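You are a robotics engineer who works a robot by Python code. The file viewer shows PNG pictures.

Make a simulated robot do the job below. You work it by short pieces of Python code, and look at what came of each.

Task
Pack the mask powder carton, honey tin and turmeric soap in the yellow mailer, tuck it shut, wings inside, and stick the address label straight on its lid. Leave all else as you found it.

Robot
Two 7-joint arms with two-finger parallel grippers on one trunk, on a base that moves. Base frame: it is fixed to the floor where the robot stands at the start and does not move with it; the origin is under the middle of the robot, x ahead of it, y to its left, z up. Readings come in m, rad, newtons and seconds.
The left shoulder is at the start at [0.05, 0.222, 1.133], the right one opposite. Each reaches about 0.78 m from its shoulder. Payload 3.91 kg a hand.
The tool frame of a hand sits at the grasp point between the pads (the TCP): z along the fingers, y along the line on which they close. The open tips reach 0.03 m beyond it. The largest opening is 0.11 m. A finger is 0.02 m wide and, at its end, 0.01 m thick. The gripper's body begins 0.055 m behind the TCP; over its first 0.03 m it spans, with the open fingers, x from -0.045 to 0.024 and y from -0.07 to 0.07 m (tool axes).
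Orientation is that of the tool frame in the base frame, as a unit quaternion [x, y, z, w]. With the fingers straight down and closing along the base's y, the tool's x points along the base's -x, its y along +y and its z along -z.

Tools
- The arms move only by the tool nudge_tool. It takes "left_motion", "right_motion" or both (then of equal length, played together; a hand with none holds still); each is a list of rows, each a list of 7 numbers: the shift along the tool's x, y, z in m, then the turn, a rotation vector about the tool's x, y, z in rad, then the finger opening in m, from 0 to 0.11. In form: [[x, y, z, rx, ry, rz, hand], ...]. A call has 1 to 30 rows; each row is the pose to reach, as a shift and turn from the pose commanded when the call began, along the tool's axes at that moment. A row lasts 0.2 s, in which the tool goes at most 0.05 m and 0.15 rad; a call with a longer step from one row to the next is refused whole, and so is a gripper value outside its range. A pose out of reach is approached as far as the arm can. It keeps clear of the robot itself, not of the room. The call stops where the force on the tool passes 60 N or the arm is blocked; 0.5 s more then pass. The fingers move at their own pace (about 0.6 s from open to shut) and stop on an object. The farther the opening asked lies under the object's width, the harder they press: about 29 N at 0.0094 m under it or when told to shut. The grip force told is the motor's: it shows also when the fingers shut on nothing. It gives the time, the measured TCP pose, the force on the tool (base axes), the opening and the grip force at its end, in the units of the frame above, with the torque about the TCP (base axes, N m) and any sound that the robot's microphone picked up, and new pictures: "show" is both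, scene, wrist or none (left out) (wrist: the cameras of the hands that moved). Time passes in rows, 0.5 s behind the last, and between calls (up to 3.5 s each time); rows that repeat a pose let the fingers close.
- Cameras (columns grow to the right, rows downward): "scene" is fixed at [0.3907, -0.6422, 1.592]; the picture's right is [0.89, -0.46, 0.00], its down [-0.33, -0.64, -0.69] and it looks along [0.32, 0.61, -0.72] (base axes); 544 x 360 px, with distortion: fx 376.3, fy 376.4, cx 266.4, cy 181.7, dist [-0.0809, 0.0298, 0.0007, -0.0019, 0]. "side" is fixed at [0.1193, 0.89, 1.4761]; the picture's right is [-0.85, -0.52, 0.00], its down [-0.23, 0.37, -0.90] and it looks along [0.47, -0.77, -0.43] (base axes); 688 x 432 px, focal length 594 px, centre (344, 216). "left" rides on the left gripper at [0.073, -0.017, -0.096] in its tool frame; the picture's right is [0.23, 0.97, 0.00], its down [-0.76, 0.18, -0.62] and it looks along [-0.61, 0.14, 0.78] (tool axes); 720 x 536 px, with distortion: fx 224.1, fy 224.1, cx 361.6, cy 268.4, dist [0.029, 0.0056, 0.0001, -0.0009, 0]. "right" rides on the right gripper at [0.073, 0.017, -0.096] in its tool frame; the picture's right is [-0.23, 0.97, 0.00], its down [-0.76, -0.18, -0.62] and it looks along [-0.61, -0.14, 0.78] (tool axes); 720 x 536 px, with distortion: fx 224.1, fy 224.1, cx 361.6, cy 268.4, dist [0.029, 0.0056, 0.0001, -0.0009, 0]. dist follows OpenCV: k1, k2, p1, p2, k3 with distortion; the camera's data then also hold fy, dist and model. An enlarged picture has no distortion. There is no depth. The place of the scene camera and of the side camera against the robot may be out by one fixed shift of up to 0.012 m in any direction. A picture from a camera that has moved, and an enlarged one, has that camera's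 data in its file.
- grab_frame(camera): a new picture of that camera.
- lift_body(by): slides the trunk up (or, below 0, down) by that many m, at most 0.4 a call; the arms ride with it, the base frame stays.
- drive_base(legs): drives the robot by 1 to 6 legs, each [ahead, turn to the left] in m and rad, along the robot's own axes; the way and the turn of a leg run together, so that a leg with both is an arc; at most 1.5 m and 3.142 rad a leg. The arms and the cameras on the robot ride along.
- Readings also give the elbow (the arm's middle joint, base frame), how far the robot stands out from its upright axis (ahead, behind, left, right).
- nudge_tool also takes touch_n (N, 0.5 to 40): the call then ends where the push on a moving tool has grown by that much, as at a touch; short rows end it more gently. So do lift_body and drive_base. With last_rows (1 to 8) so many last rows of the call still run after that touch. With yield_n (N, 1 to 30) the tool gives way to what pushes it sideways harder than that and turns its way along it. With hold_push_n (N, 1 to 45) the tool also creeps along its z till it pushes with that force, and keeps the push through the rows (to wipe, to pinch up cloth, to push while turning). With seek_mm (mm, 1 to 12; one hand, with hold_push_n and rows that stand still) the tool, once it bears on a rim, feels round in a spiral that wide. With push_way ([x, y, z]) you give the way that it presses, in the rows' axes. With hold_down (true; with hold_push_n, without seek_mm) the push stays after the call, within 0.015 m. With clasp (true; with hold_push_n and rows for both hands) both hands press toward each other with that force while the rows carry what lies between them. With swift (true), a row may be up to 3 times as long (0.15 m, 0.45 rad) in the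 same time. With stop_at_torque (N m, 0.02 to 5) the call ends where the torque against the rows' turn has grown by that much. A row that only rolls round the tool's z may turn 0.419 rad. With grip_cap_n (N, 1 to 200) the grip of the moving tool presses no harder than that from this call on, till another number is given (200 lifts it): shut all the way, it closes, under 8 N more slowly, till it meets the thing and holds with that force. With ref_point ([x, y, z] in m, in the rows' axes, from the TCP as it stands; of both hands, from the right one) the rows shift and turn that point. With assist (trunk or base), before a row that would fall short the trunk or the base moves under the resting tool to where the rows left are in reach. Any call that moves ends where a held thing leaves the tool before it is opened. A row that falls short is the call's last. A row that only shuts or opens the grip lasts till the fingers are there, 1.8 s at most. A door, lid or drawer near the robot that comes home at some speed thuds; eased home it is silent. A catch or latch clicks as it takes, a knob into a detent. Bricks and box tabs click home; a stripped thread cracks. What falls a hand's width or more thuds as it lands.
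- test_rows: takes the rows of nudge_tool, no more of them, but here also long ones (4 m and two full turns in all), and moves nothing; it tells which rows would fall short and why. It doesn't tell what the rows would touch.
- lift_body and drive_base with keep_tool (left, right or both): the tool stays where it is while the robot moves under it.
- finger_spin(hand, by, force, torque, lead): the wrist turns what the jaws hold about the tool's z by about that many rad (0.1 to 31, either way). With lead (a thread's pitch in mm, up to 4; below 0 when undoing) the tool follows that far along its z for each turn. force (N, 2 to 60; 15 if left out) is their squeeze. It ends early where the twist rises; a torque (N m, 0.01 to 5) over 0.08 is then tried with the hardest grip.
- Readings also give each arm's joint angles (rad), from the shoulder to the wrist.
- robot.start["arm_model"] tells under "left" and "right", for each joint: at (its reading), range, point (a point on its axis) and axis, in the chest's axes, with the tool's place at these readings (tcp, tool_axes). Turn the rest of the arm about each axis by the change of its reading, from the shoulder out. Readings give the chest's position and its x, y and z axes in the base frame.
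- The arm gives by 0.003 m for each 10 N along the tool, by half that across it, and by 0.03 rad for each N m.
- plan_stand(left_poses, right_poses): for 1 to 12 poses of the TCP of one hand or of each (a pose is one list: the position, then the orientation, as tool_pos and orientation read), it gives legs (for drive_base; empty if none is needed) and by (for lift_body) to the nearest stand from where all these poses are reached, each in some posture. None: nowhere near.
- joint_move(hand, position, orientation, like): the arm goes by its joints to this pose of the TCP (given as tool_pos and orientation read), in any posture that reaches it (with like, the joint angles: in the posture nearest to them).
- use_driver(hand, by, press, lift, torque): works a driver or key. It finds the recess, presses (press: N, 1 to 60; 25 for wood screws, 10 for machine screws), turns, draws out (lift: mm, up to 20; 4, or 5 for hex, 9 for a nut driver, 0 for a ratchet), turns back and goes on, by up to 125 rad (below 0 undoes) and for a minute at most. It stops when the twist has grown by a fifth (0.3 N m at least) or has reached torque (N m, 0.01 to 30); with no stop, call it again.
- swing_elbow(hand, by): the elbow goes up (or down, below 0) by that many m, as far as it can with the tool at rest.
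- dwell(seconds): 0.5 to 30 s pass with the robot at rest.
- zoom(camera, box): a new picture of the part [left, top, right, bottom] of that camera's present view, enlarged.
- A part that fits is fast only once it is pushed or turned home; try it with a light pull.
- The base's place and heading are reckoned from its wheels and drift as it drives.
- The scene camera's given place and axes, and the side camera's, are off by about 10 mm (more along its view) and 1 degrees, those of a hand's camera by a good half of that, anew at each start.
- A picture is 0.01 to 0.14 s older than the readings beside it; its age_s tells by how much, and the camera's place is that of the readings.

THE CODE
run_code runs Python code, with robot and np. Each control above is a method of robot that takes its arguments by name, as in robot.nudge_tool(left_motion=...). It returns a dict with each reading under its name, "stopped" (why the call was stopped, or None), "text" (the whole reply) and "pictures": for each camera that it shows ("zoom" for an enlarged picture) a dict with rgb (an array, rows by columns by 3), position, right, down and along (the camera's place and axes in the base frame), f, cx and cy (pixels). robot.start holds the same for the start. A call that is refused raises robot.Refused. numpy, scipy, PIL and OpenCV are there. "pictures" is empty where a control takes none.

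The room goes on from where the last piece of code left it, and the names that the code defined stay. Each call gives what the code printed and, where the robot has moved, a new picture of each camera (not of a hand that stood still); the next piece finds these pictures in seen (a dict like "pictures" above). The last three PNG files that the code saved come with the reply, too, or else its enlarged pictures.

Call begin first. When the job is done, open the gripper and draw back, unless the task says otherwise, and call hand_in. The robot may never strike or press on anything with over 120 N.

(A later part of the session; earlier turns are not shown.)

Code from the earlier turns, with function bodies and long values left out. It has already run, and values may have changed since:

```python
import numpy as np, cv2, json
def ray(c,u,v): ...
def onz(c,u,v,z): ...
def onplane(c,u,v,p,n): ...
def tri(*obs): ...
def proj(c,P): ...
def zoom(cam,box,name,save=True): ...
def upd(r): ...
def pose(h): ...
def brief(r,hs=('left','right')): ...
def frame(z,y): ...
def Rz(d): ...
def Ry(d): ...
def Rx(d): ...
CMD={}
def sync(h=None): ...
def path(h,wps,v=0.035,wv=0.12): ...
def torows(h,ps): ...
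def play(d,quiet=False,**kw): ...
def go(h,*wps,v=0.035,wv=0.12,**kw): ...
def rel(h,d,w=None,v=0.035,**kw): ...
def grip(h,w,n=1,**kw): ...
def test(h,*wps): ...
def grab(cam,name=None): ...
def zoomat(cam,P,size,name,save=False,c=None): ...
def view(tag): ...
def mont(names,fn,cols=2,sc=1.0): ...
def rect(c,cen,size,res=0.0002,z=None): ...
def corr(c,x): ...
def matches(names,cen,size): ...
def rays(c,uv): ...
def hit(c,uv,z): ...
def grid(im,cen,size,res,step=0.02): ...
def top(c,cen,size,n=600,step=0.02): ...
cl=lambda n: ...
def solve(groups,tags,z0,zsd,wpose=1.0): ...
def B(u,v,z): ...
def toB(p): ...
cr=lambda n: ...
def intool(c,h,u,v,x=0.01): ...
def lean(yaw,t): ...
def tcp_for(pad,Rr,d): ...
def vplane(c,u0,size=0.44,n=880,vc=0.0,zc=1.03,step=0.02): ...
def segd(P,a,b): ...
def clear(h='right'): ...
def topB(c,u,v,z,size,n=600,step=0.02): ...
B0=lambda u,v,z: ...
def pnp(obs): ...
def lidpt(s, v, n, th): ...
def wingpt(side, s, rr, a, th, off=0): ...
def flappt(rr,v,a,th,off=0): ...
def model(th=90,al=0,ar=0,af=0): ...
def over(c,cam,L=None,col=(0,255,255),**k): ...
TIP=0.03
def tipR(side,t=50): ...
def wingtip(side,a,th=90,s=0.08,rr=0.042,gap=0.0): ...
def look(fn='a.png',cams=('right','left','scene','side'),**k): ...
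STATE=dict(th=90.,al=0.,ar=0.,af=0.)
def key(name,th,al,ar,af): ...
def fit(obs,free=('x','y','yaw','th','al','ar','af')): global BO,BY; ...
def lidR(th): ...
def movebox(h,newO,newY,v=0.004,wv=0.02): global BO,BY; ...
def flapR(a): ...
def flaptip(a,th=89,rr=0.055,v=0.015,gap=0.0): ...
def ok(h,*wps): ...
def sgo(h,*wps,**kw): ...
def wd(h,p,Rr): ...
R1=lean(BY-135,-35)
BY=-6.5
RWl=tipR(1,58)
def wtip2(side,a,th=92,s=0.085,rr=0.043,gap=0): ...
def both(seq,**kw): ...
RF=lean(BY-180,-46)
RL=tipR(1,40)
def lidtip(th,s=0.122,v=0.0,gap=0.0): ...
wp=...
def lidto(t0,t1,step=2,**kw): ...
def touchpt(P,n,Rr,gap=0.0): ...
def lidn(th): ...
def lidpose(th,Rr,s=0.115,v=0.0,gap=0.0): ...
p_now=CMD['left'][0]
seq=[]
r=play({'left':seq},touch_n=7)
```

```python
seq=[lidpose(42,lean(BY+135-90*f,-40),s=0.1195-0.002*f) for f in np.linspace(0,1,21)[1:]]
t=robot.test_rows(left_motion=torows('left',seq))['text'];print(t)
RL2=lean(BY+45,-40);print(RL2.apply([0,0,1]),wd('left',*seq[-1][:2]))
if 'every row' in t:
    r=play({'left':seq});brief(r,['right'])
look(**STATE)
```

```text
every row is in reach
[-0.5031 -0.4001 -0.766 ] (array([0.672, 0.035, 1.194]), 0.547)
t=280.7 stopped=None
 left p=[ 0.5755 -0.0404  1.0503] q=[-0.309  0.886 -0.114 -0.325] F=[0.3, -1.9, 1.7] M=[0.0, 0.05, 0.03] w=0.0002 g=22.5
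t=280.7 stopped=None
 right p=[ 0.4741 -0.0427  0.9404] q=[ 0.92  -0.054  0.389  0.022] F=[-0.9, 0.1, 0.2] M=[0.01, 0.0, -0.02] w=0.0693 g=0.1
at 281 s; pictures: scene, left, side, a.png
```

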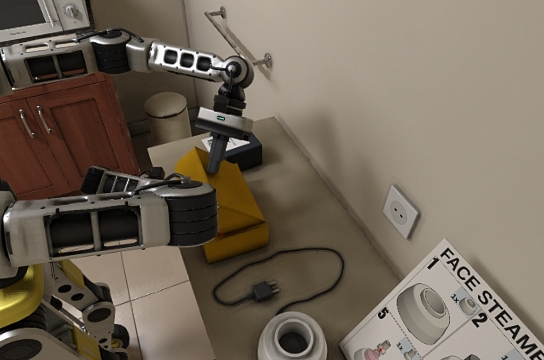

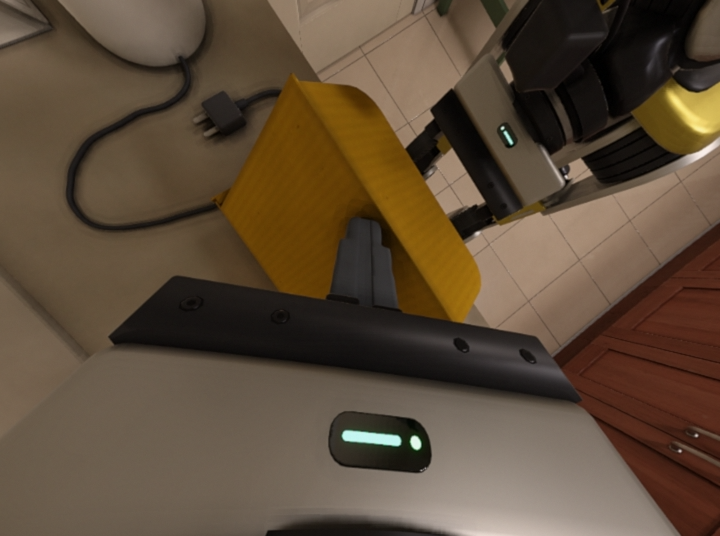

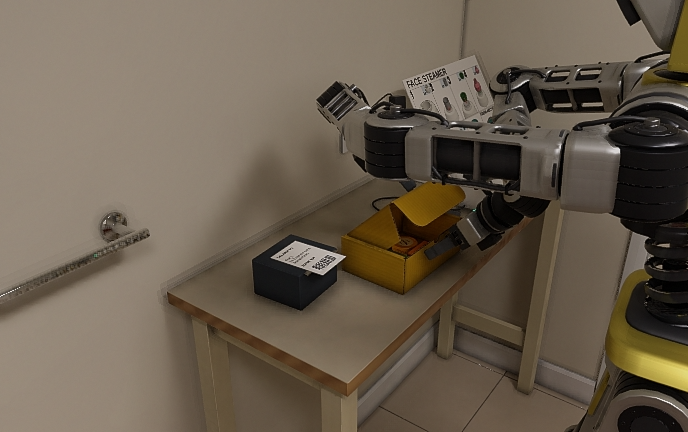

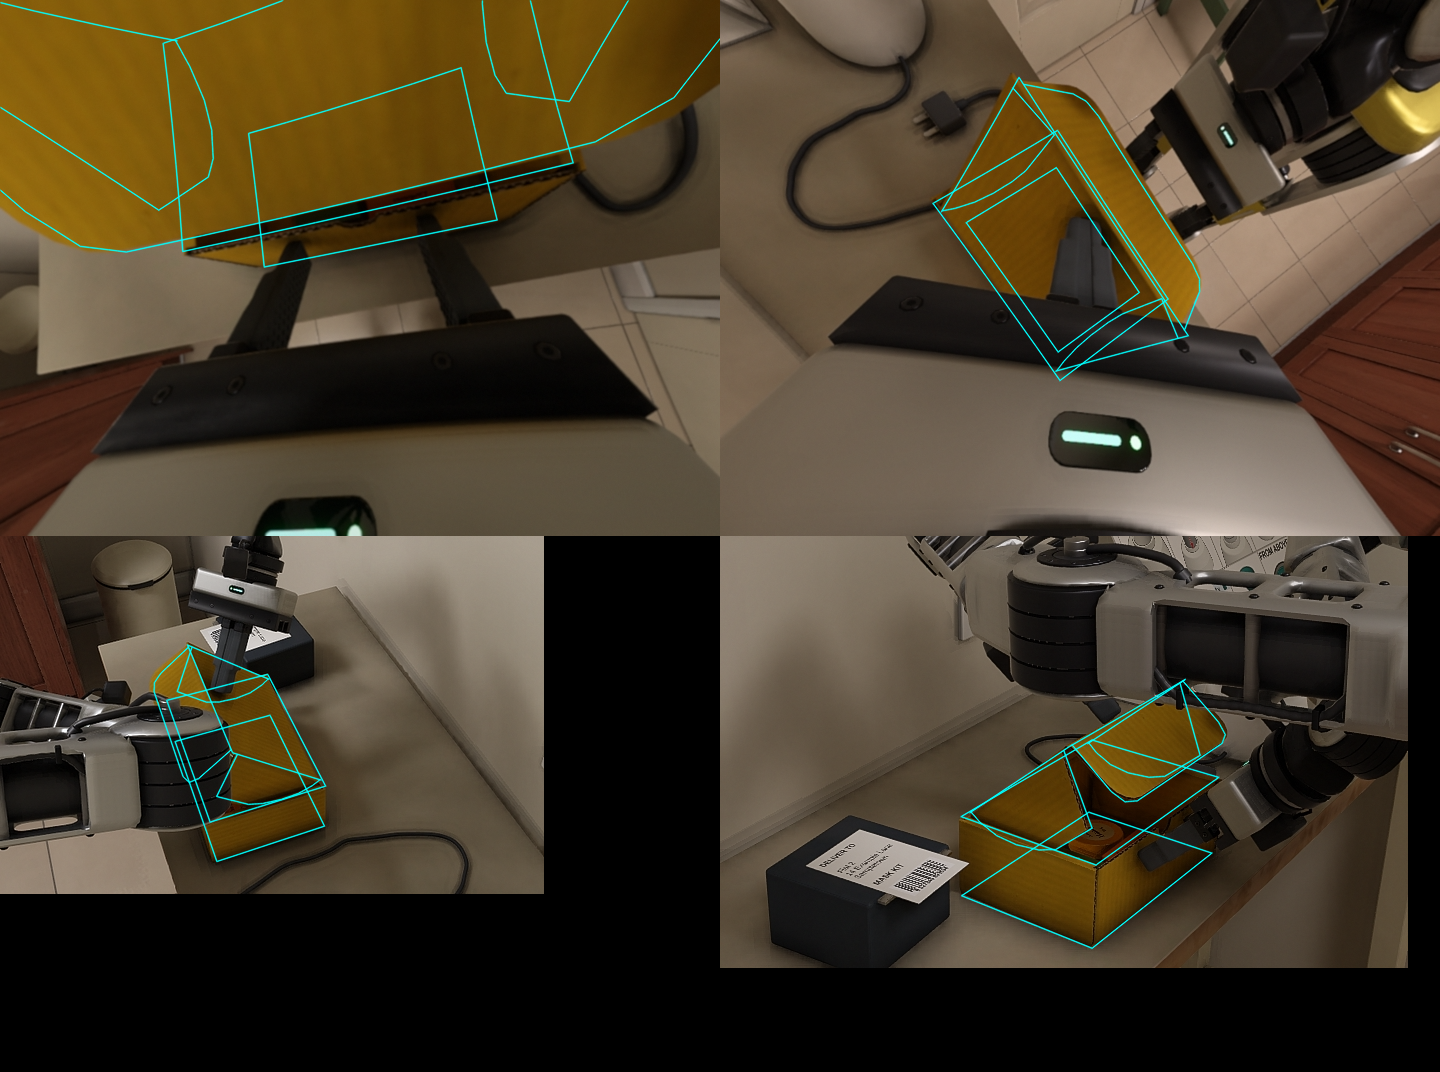

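```python
BO=B(-0.001,0,0);BY=-7.2
def flapn(a,th): 
    d=np.radians(a-th); return Rz(BY).apply([-np.sin(d),0,np.cos(d)])
def flappose(a,th,rr=0.047,gap=0.0,Rr=None):
    Rr=Rr or RF
    return (tcp_for(touchpt(flappt(rr,0,a,th,0.0015),flapn(a,th),Rr,gap),Rr,TIP),Rr,0.07)
RF=lean(BY-180,-46)
wp=[(tcp_for(B(-0.04,0,0.94),RF,TIP),RF),(tcp_for(B(-0.04,0,1.0),RF,TIP),RF),flappose(80,42,gap=0.012)]
r=sgo('right',*wp,v=0.01);brief(r,['left'])
seq=[flappose(80,42,gap=g) for g in (0.008,0.004)]+[flappose(a,42) for a in range(80,111,3)]
t=robot.test_rows(right_motion=torows('right',seq))['text'];print(t)
r=play({'right':seq});brief(r,['left'])
STATE.update(af=110);look(**STATE)
zoom('side',[370,165,490,285],'b')
```

```text
t=283.9 stopped=None
 right p=[ 0.4733 -0.0427  1.0353] q=[ 0.919 -0.059  0.389  0.025] F=[0.1, -0.1, 0.0] M=[-0.01, -0.01, 0.0] w=0.0693 g=0.1
t=283.9 stopped=None
 left p=[ 0.5756 -0.0402  1.0499] q=[-0.311  0.887 -0.113 -0.323] F=[0.8, -0.3, 1.0] M=[0.0, -0.02, -0.01] w=0.0002 g=22.8
every row is in reach
t=287.0 stopped=None
 right p=[ 0.4944 -0.0469  1.0145] q=[ 0.919 -0.057  0.388  0.022] F=[-1.7, 1.0, 0.8] M=[0.05, -0.02, 0.11] w=0.0694 g=0.2
t=287.0 stopped=None
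 left p=[ 0.5759 -0.0407  1.0516] q=[-0.311  0.887 -0.114 -0.322] F=[0.9, -0.2, -0.4] M=[0.02, -0.03, -0.01] w=0.0002 g=22.3
at 287 s; pictures: scene, right, side, a.png, b.png
```

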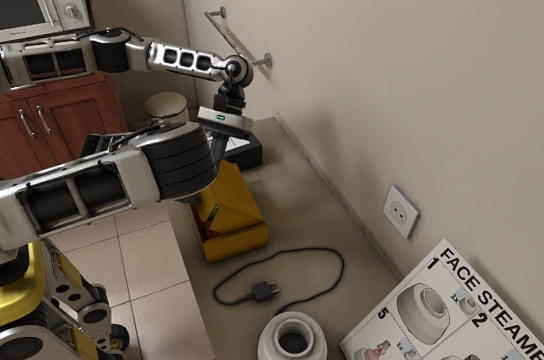

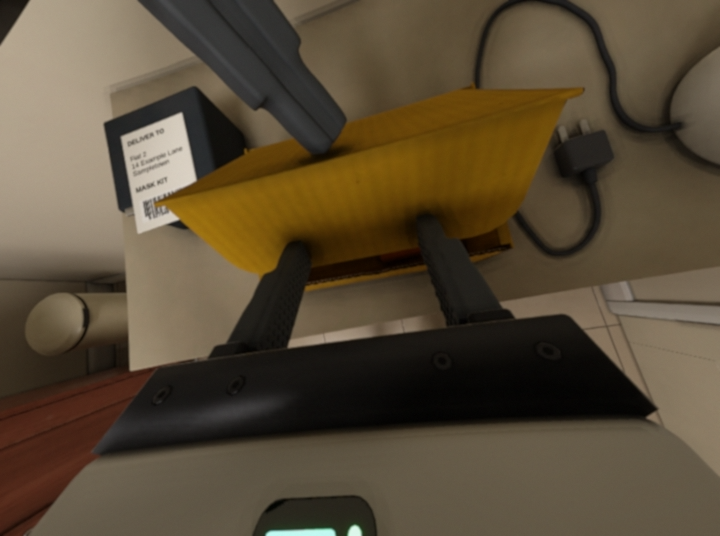

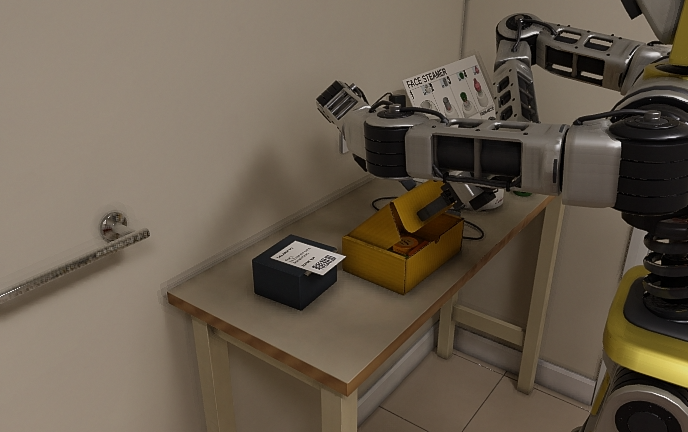

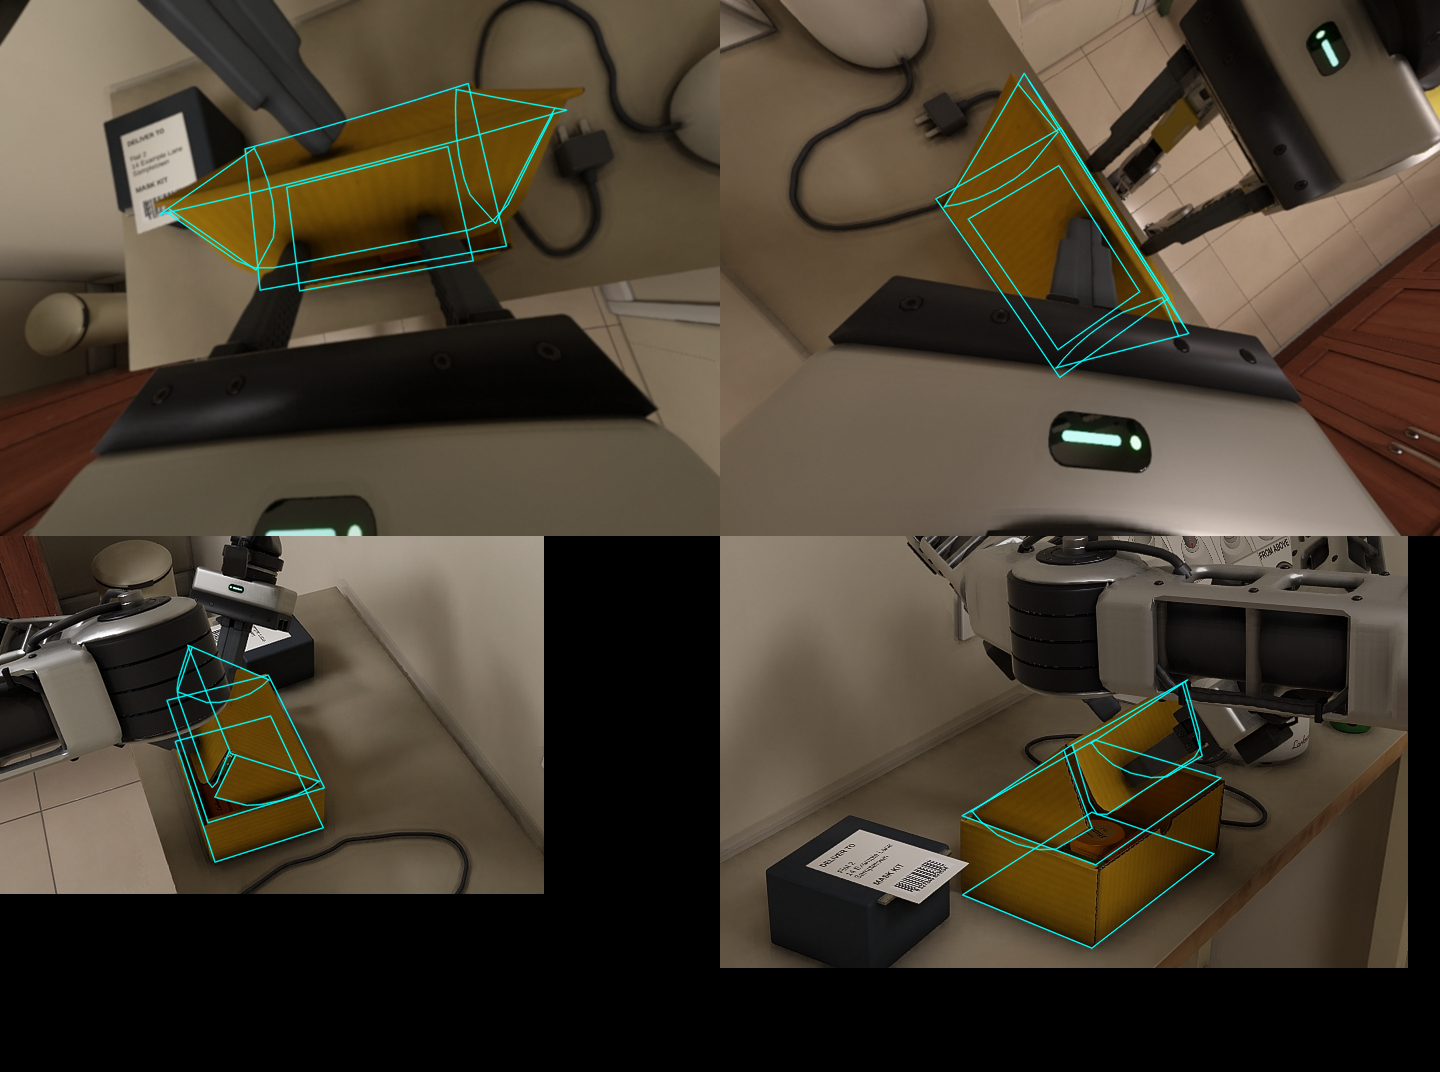

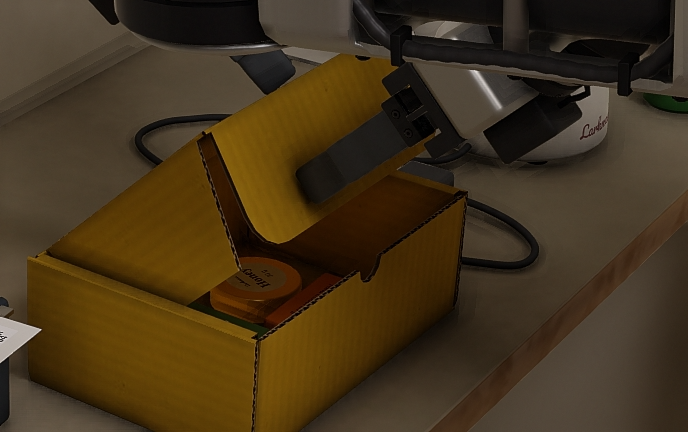

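```python
def down2(t0,t1,a0,a1,step=1.2,s=0.1175,**kw):
    n=max(2,int(abs(t1-t0)/step)+1); T=np.linspace(t0,t1,n)[1:];A=np.linspace(a0,a1,n)[1:]
    d={'left':[lidpose(t,RL2,s=s) for t in T],'right':[flappose(a,t) for t,a in zip(T,A)]}
    t=robot.test_rows(left_motion=torows('left',d['left']),right_motion=torows('right',d['right']))['text']
    if 'every row' not in t: print(t); return
    return play(d,**kw)
r=down2(42,32,110,112)
STATE.update(th=32,af=110);look(**STATE)
zoom('side',[380,180,480,280],'b')
```

```text
t=289.7 stopped=None
 left p=[ 0.5624 -0.0394  1.0364] q=[-0.31   0.886 -0.114 -0.324] F=[0.9, -0.8, 1.7] M=[-0.08, 0.03, 0.02] w=0.0002 g=22.0
 right p=[ 0.4871 -0.0459  0.9901] q=[ 0.919 -0.058  0.389  0.024] F=[-2.2, 0.0, -0.4] M=[0.05, 0.04, -0.02] w=0.0693 g=0.2
at 290 s; pictures: scene, right, left, side, a.png, b.png
```

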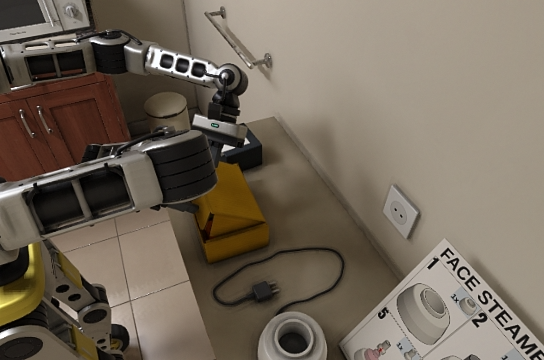

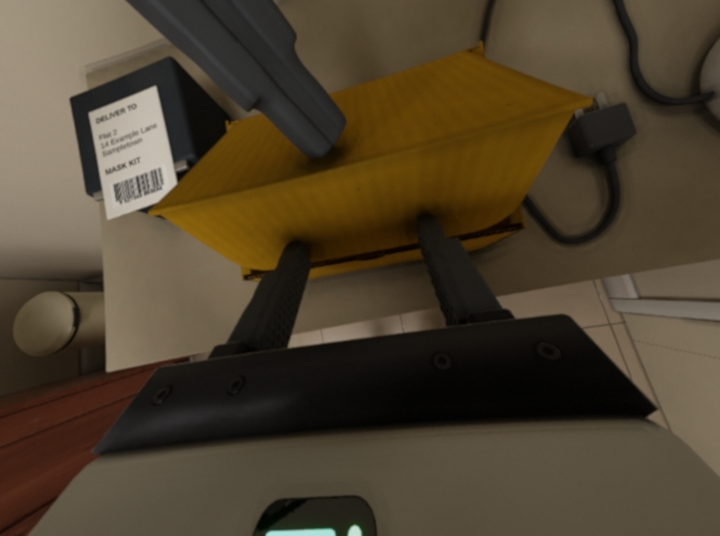

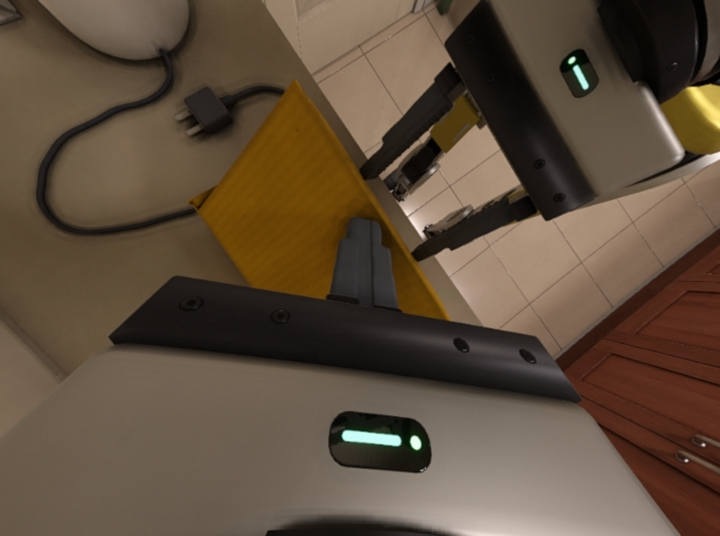

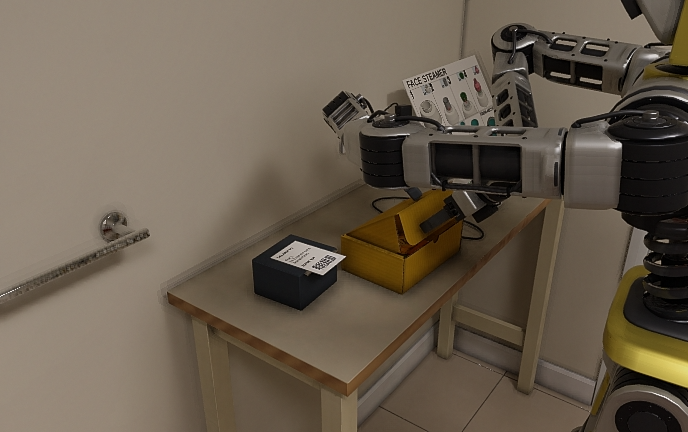

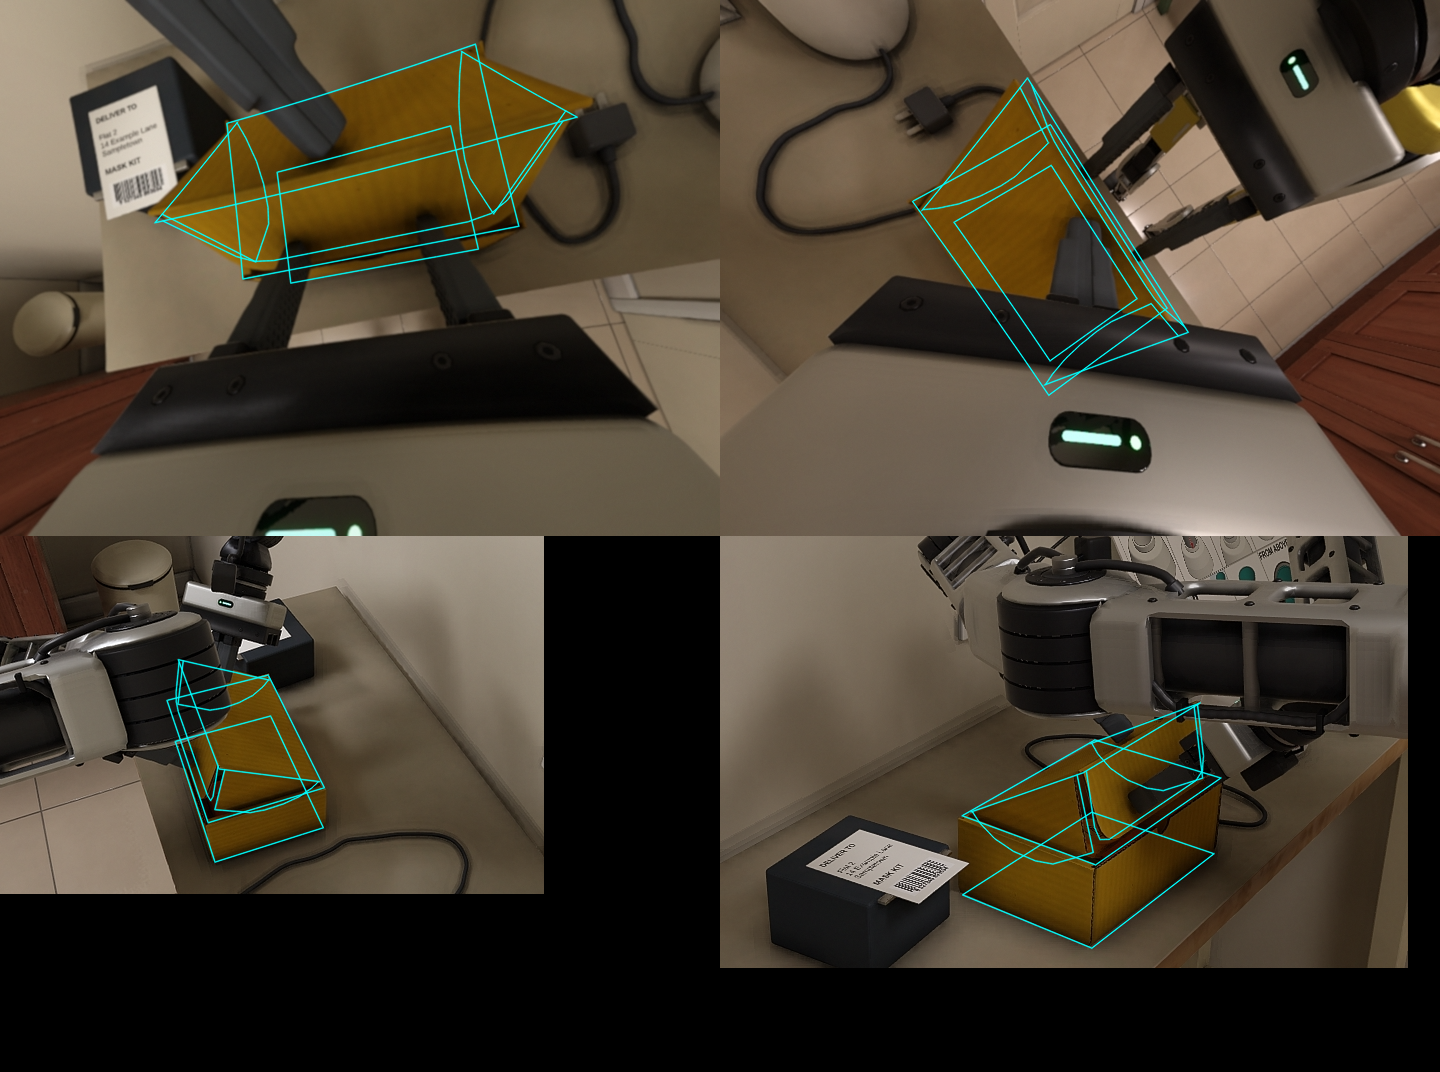

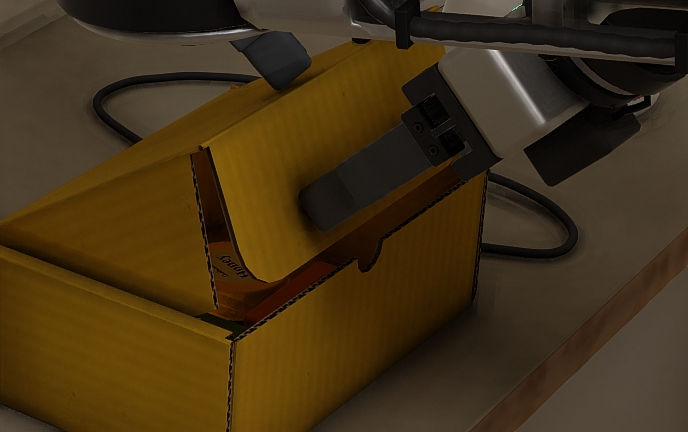

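```python
dl=Rz(BY).apply([-0.002*np.cos(np.radians(32)),0,0.002*np.sin(np.radians(32))]); dr=Rz(BY).apply([0.004,0,-0.001])
r=play({'left':[(CMD['left'][0]+dl*f,CMD['left'][1],0.0) for f in (.33,.66,1)],'right':[(CMD['right'][0]+dr*f,CMD['right'][1],0.07) for f in (.33,.66,1)]})
zoom('side',[380,180,480,280],'b');zoom('right',[220,130,540,370],'a')
```

```text
t=290.7 stopped=None
 left p=[ 0.5626 -0.0391  1.0362] q=[-0.312  0.887 -0.115 -0.322] F=[3.7, -0.6, 0.2] M=[-0.02, -0.03, 0.01] w=0.0002 g=22.2
 right p=[ 0.4911 -0.0456  0.9901] q=[ 0.919 -0.058  0.388  0.024] F=[-3.2, 0.4, 0.1] M=[0.03, 0.05, 0.03] w=0.0693 g=0.0
at 291 s; pictures: scene, right, side, b.png, a.png
```

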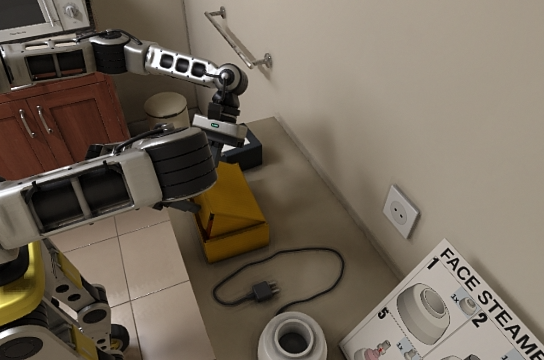

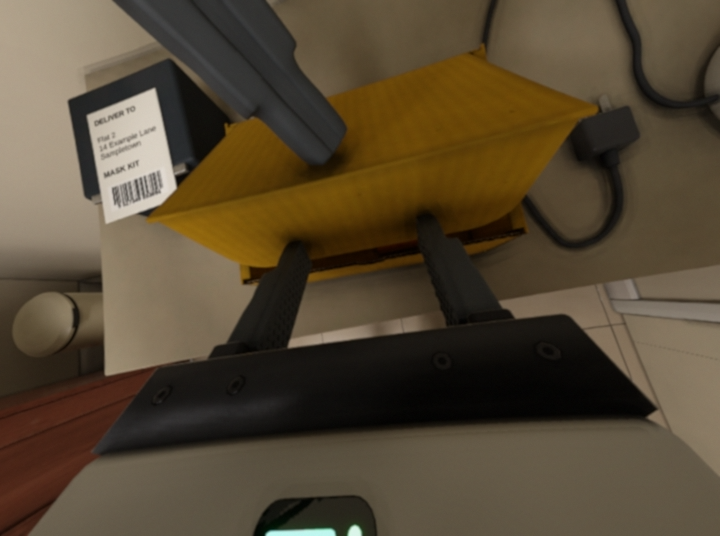

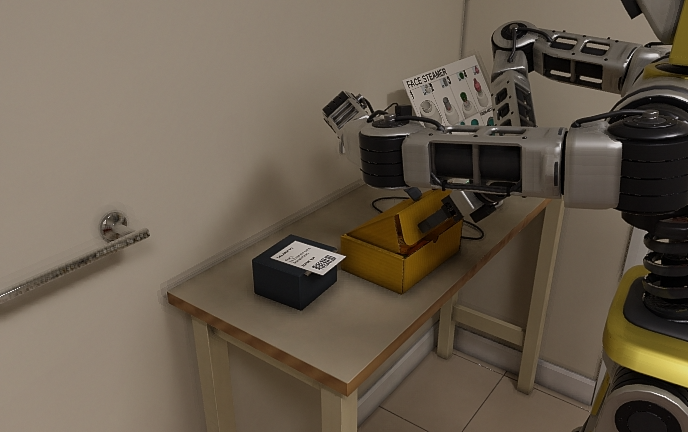

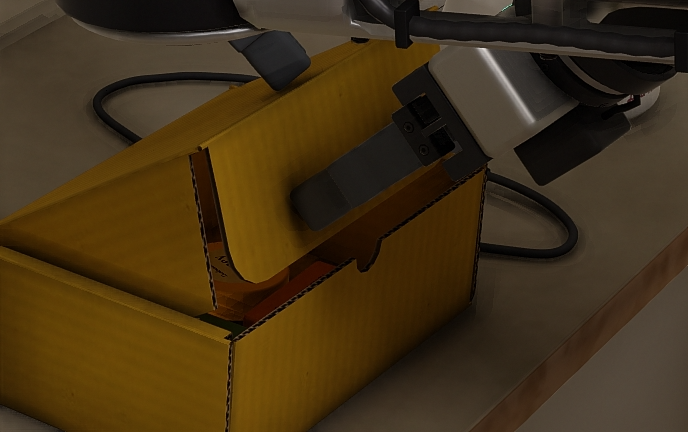

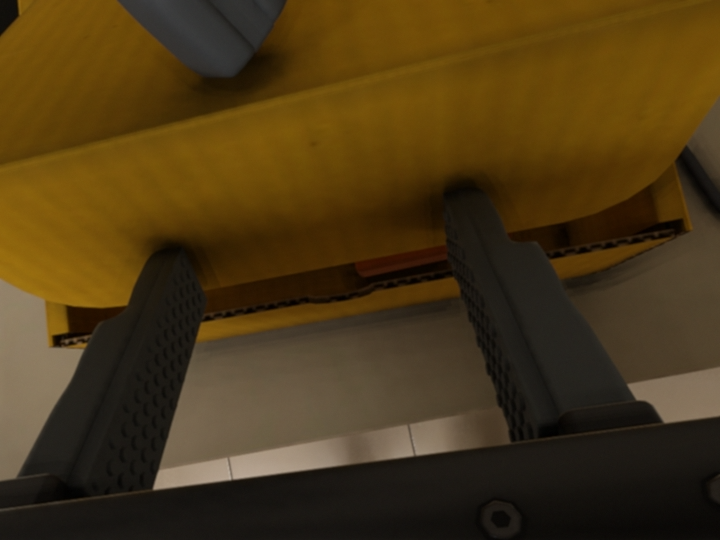

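```python
OL=CMD['left'][0]-lidpose(32,RL2,s=0.1175)[0]; OR=CMD['right'][0]-flappose(112,32)[0]; print(OL,OR)
T=np.linspace(32,23,10)[1:]
d={'left':[(lidpose(t,RL2,s=0.1175)[0]+OL,RL2,0.0) for t in T],'right':[(flappose(112-max(0,28-t)*0.4,t)[0]+OR,RF,0.07) for t in T]}
t=robot.test_rows(left_motion=torows('left',d['left']),right_motion=torows('right',d['right']))['text'];print(t)
r=play(d,touch_n=6)
zoom('side',[380,180,480,280],'b');zoom('right',[220,130,540,370],'a')
```

```text
[-0.0017  0.0002  0.0011] [ 0.004  -0.0005 -0.001 ]
every row is in reach
t=293.6 stopped=None
 left p=[ 0.5498 -0.0395  1.0186] q=[-0.312  0.886 -0.114 -0.324] F=[0.3, -0.6, 0.5] M=[0.05, 0.02, 0.0] w=0.0002 g=23.1
 right p=[ 0.4863 -0.0452  0.9673] q=[ 0.92  -0.058  0.388  0.024] F=[-1.3, 0.8, -0.2] M=[0.01, -0.03, 0.01] w=0.0693 g=0.0
at 294 s; pictures: scene, right, left, side, b.png, a.png
```

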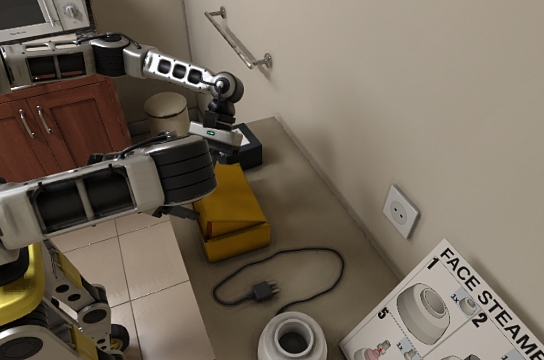

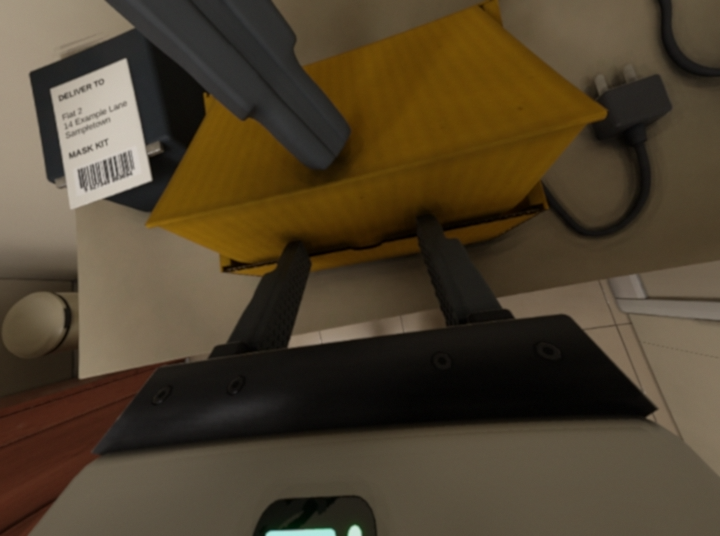

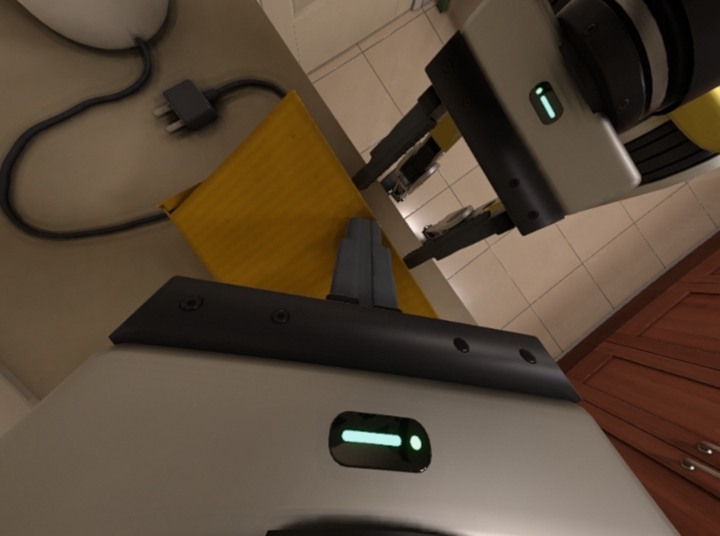

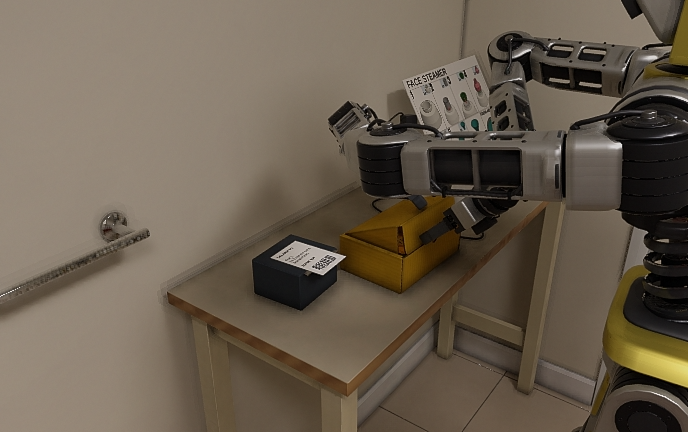

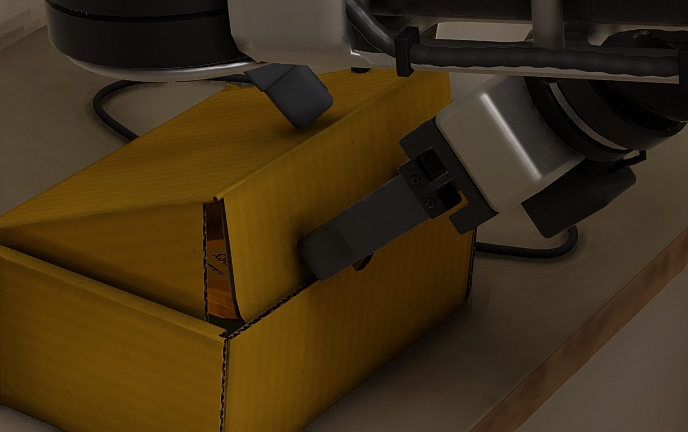

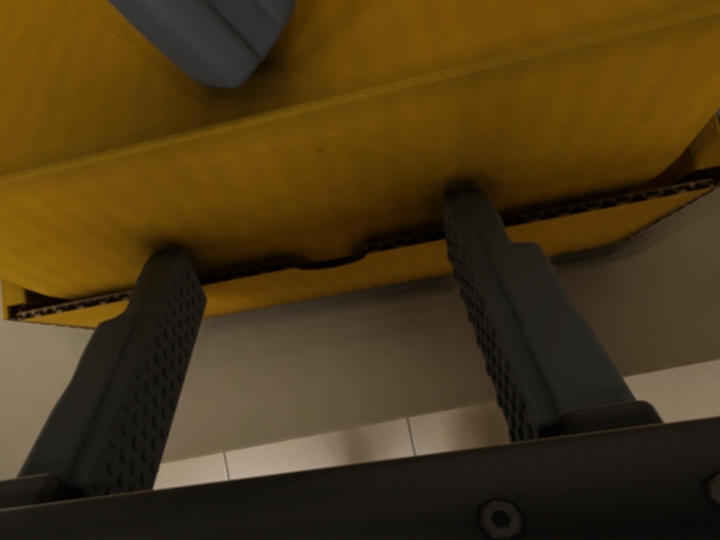

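```python
r=go('right',(CMD['right'][0]+Rz(BY).apply([-0.028,0,0.012]),None),v=0.006)
T=np.linspace(23,4,17)[1:]
r=play({'left':[(lidpose(t,RL2,s=0.1175)[0]+OL,RL2,0.0) for t in T]},touch_n=10);print(r['text'][-400:])
zoom('side',[330,180,480,300],'b');zoom('right',[120,30,620,400],'a')
```

```text
t=295.1 stopped=None
 right p=[ 0.4597 -0.0409  0.9797] q=[ 0.919 -0.057  0.388  0.024] F=[0.0, -0.3, -0.8] M=[-0.01, 0.03, -0.01] w=0.0693 g=0.1
t=298.6 stopped=None
 left p=[ 0.541  -0.0386  0.9832] q=[-0.311  0.886 -0.114 -0.324] F=[-0.3, 0.4, 1.6] M=[0.02, 0.06, 0.02] w=0.0002 g=22.9
1, 0.136, -2.136, 2.253, -2.478, 1.702, 2.412]
right_elbow: [0.4562, -0.2425, 1.2458]
left joints allow a turn about the tool's z of: [1.396, -5.061]
trunk travel left (down, up): [-0.484, -0.002]
robot x, y, heading: [0.111, 0.0021, 0.003]
stands out: [0.585, 0.293, 0.314, 0.319]
chest position: [0.1095, 0.0004, 1.2433]
chest axes: [[1.0, 0.0037, 0.0002], [-0.0037, 1.0, 0.0], [-0.0002, 0.0, 1.0]]
at 299 s; pictures: scene, right, left, side, b.png, a.png
```

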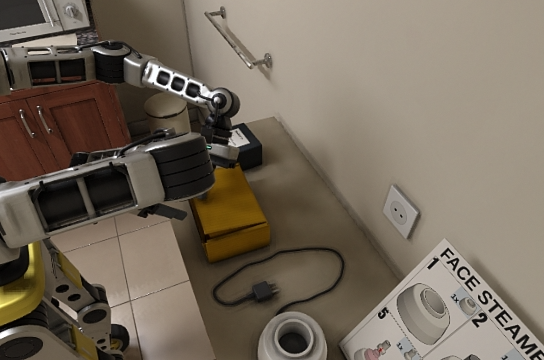

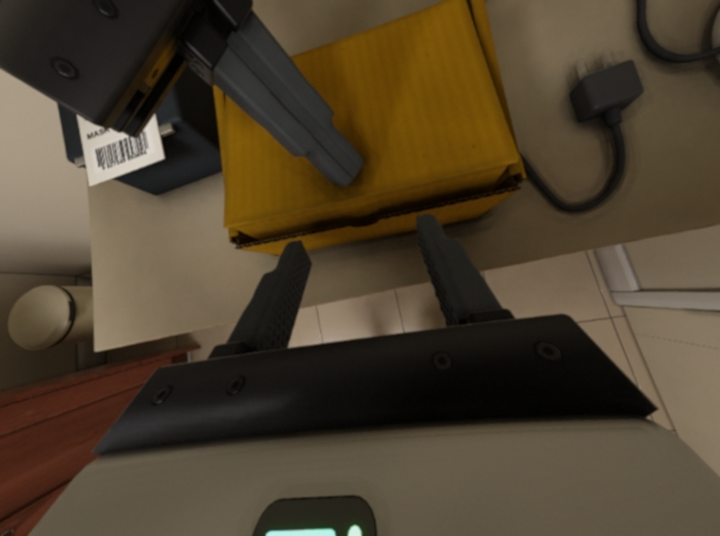

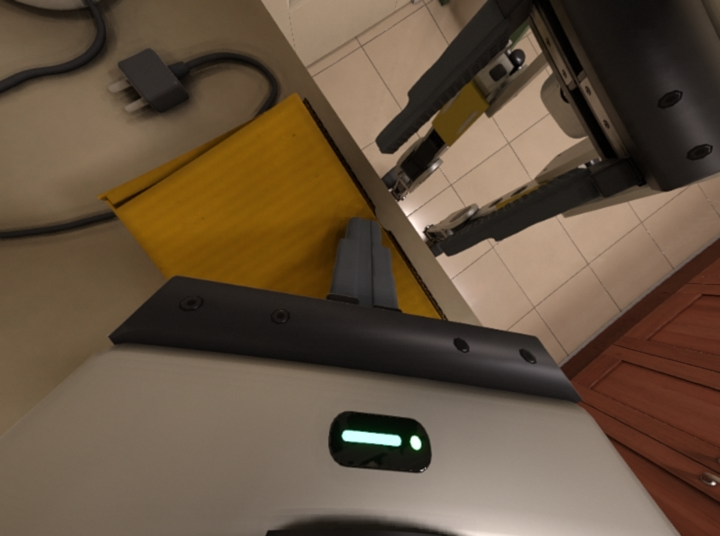

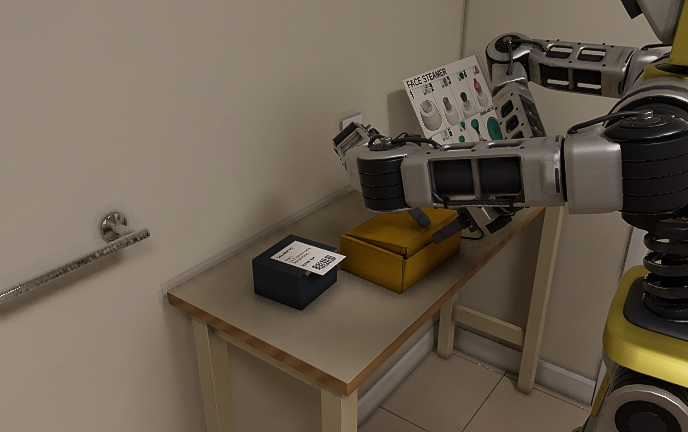

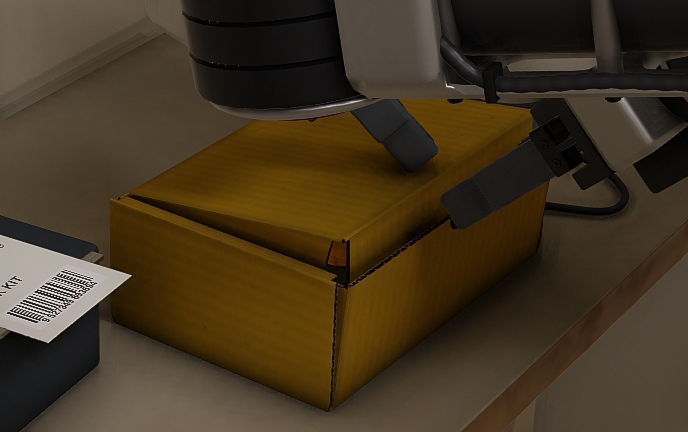

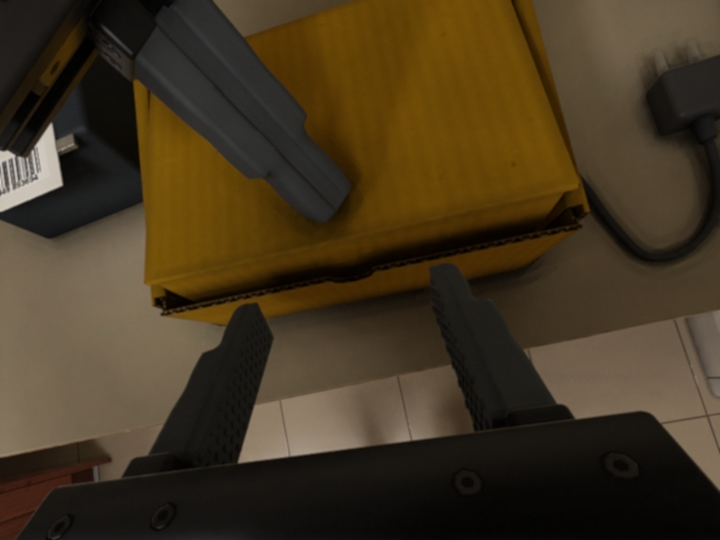

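```python
r=rel('left',[0.0,0,-0.022],v=0.001,touch_n=8);print(r['text'][-300:])
print(toB(pose('left')[0]+pose('left')[1].apply([0,0,TIP])))
zoom('side',[330,180,480,300],'b');zoom('right',[120,30,620,400],'a')
```

```text
t=303.3 stopped=None
 left p=[ 0.5396 -0.0377  0.9629] q=[-0.31   0.887 -0.114 -0.324] F=[0.0, 0.6, 5.4] M=[0.0, 0.04, -0.04] w=0.0002 g=23.0
turn about the tool's z of: [1.222, -5.061]
trunk travel left (down, up): [-0.484, -0.002]
robot x, y, heading: [0.111, 0.0021, 0.003]
stands out: [0.585, 0.293, 0.31, 0.319]
chest position: [0.1083, 0.0011, 1.2432]
chest axes: [[1.0, 0.0037, 0.0004], [-0.0037, 1.0, -0.0001], [-0.0004, 0.0001, 1.0]]
[ 0.0228 -0.0004  0.94  ]
at 303 s; pictures: scene, left, side, b.png, a.png
```

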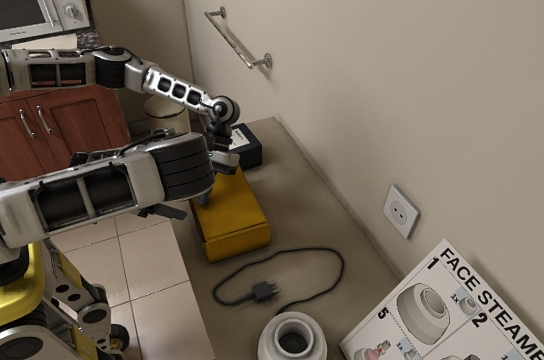

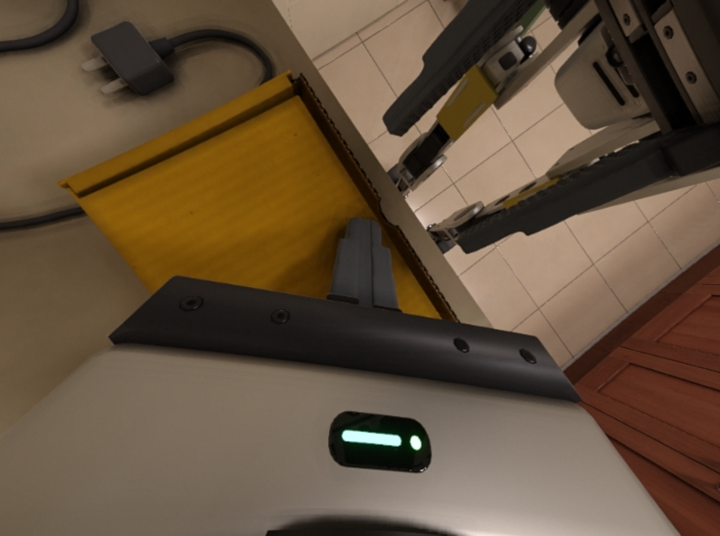

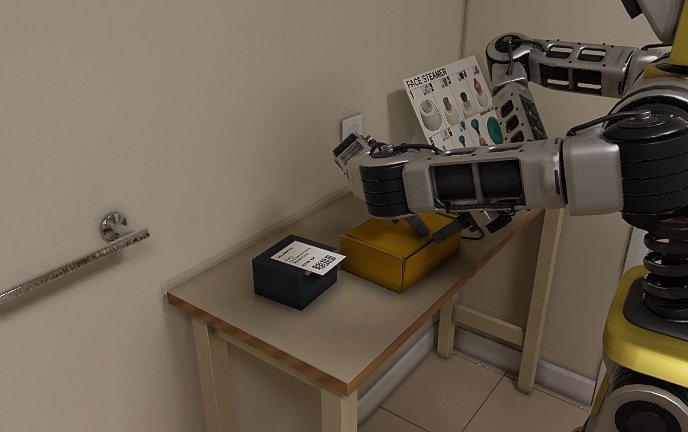

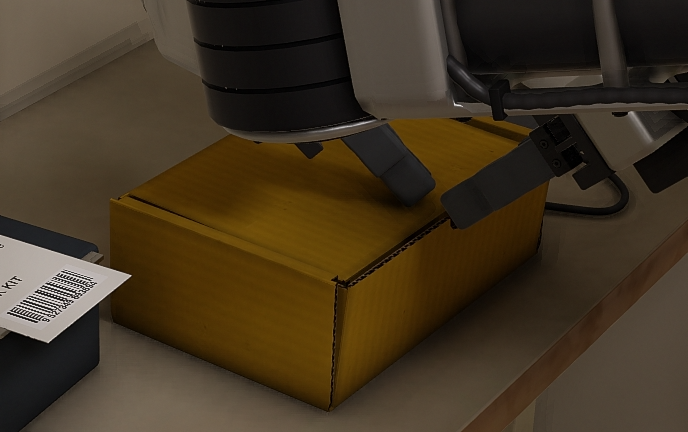

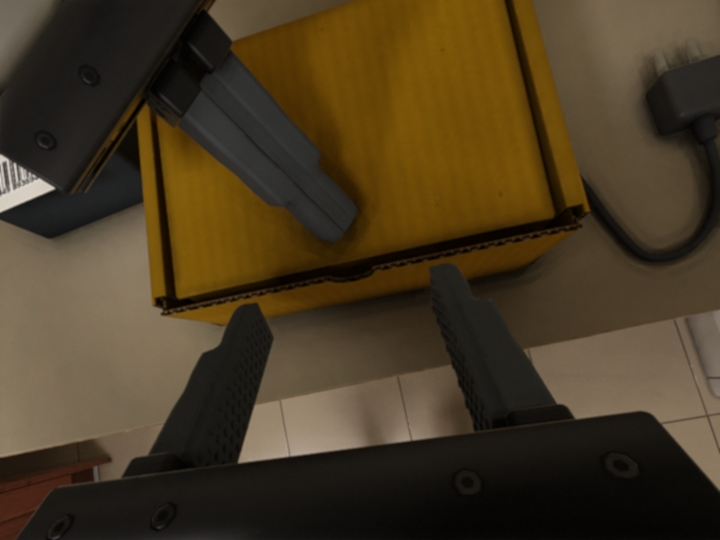

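```python
for dz in (0.004,0.004,0.006,0.016):
    r=rel('left',[0,0,dz],v=0.002,quiet=True); r=upd(robot.dwell(seconds=0.6)); print(pose('left')[0],r['left_mean force'],[l for l in r['text'].split('\n') if 'sound' in l])
robot.dwell(seconds=2)
zoom('side',[330,180,480,300],'b');zoom('right',[120,30,620,400],'a')
```

```text
[ 0.5387 -0.0368  0.9659] [-0.27, -0.21, 0.29] []
[ 0.5367 -0.037   0.9688] [0.01, 0.11, -0.14] []
[ 0.538  -0.0372  0.9743] [-0.08, 0.14, 0.17] []
[ 0.5395 -0.0364  0.9901] [0.2, -0.1, 0.12] []
at 312 s; pictures: scene, left, side, b.png, a.png
```

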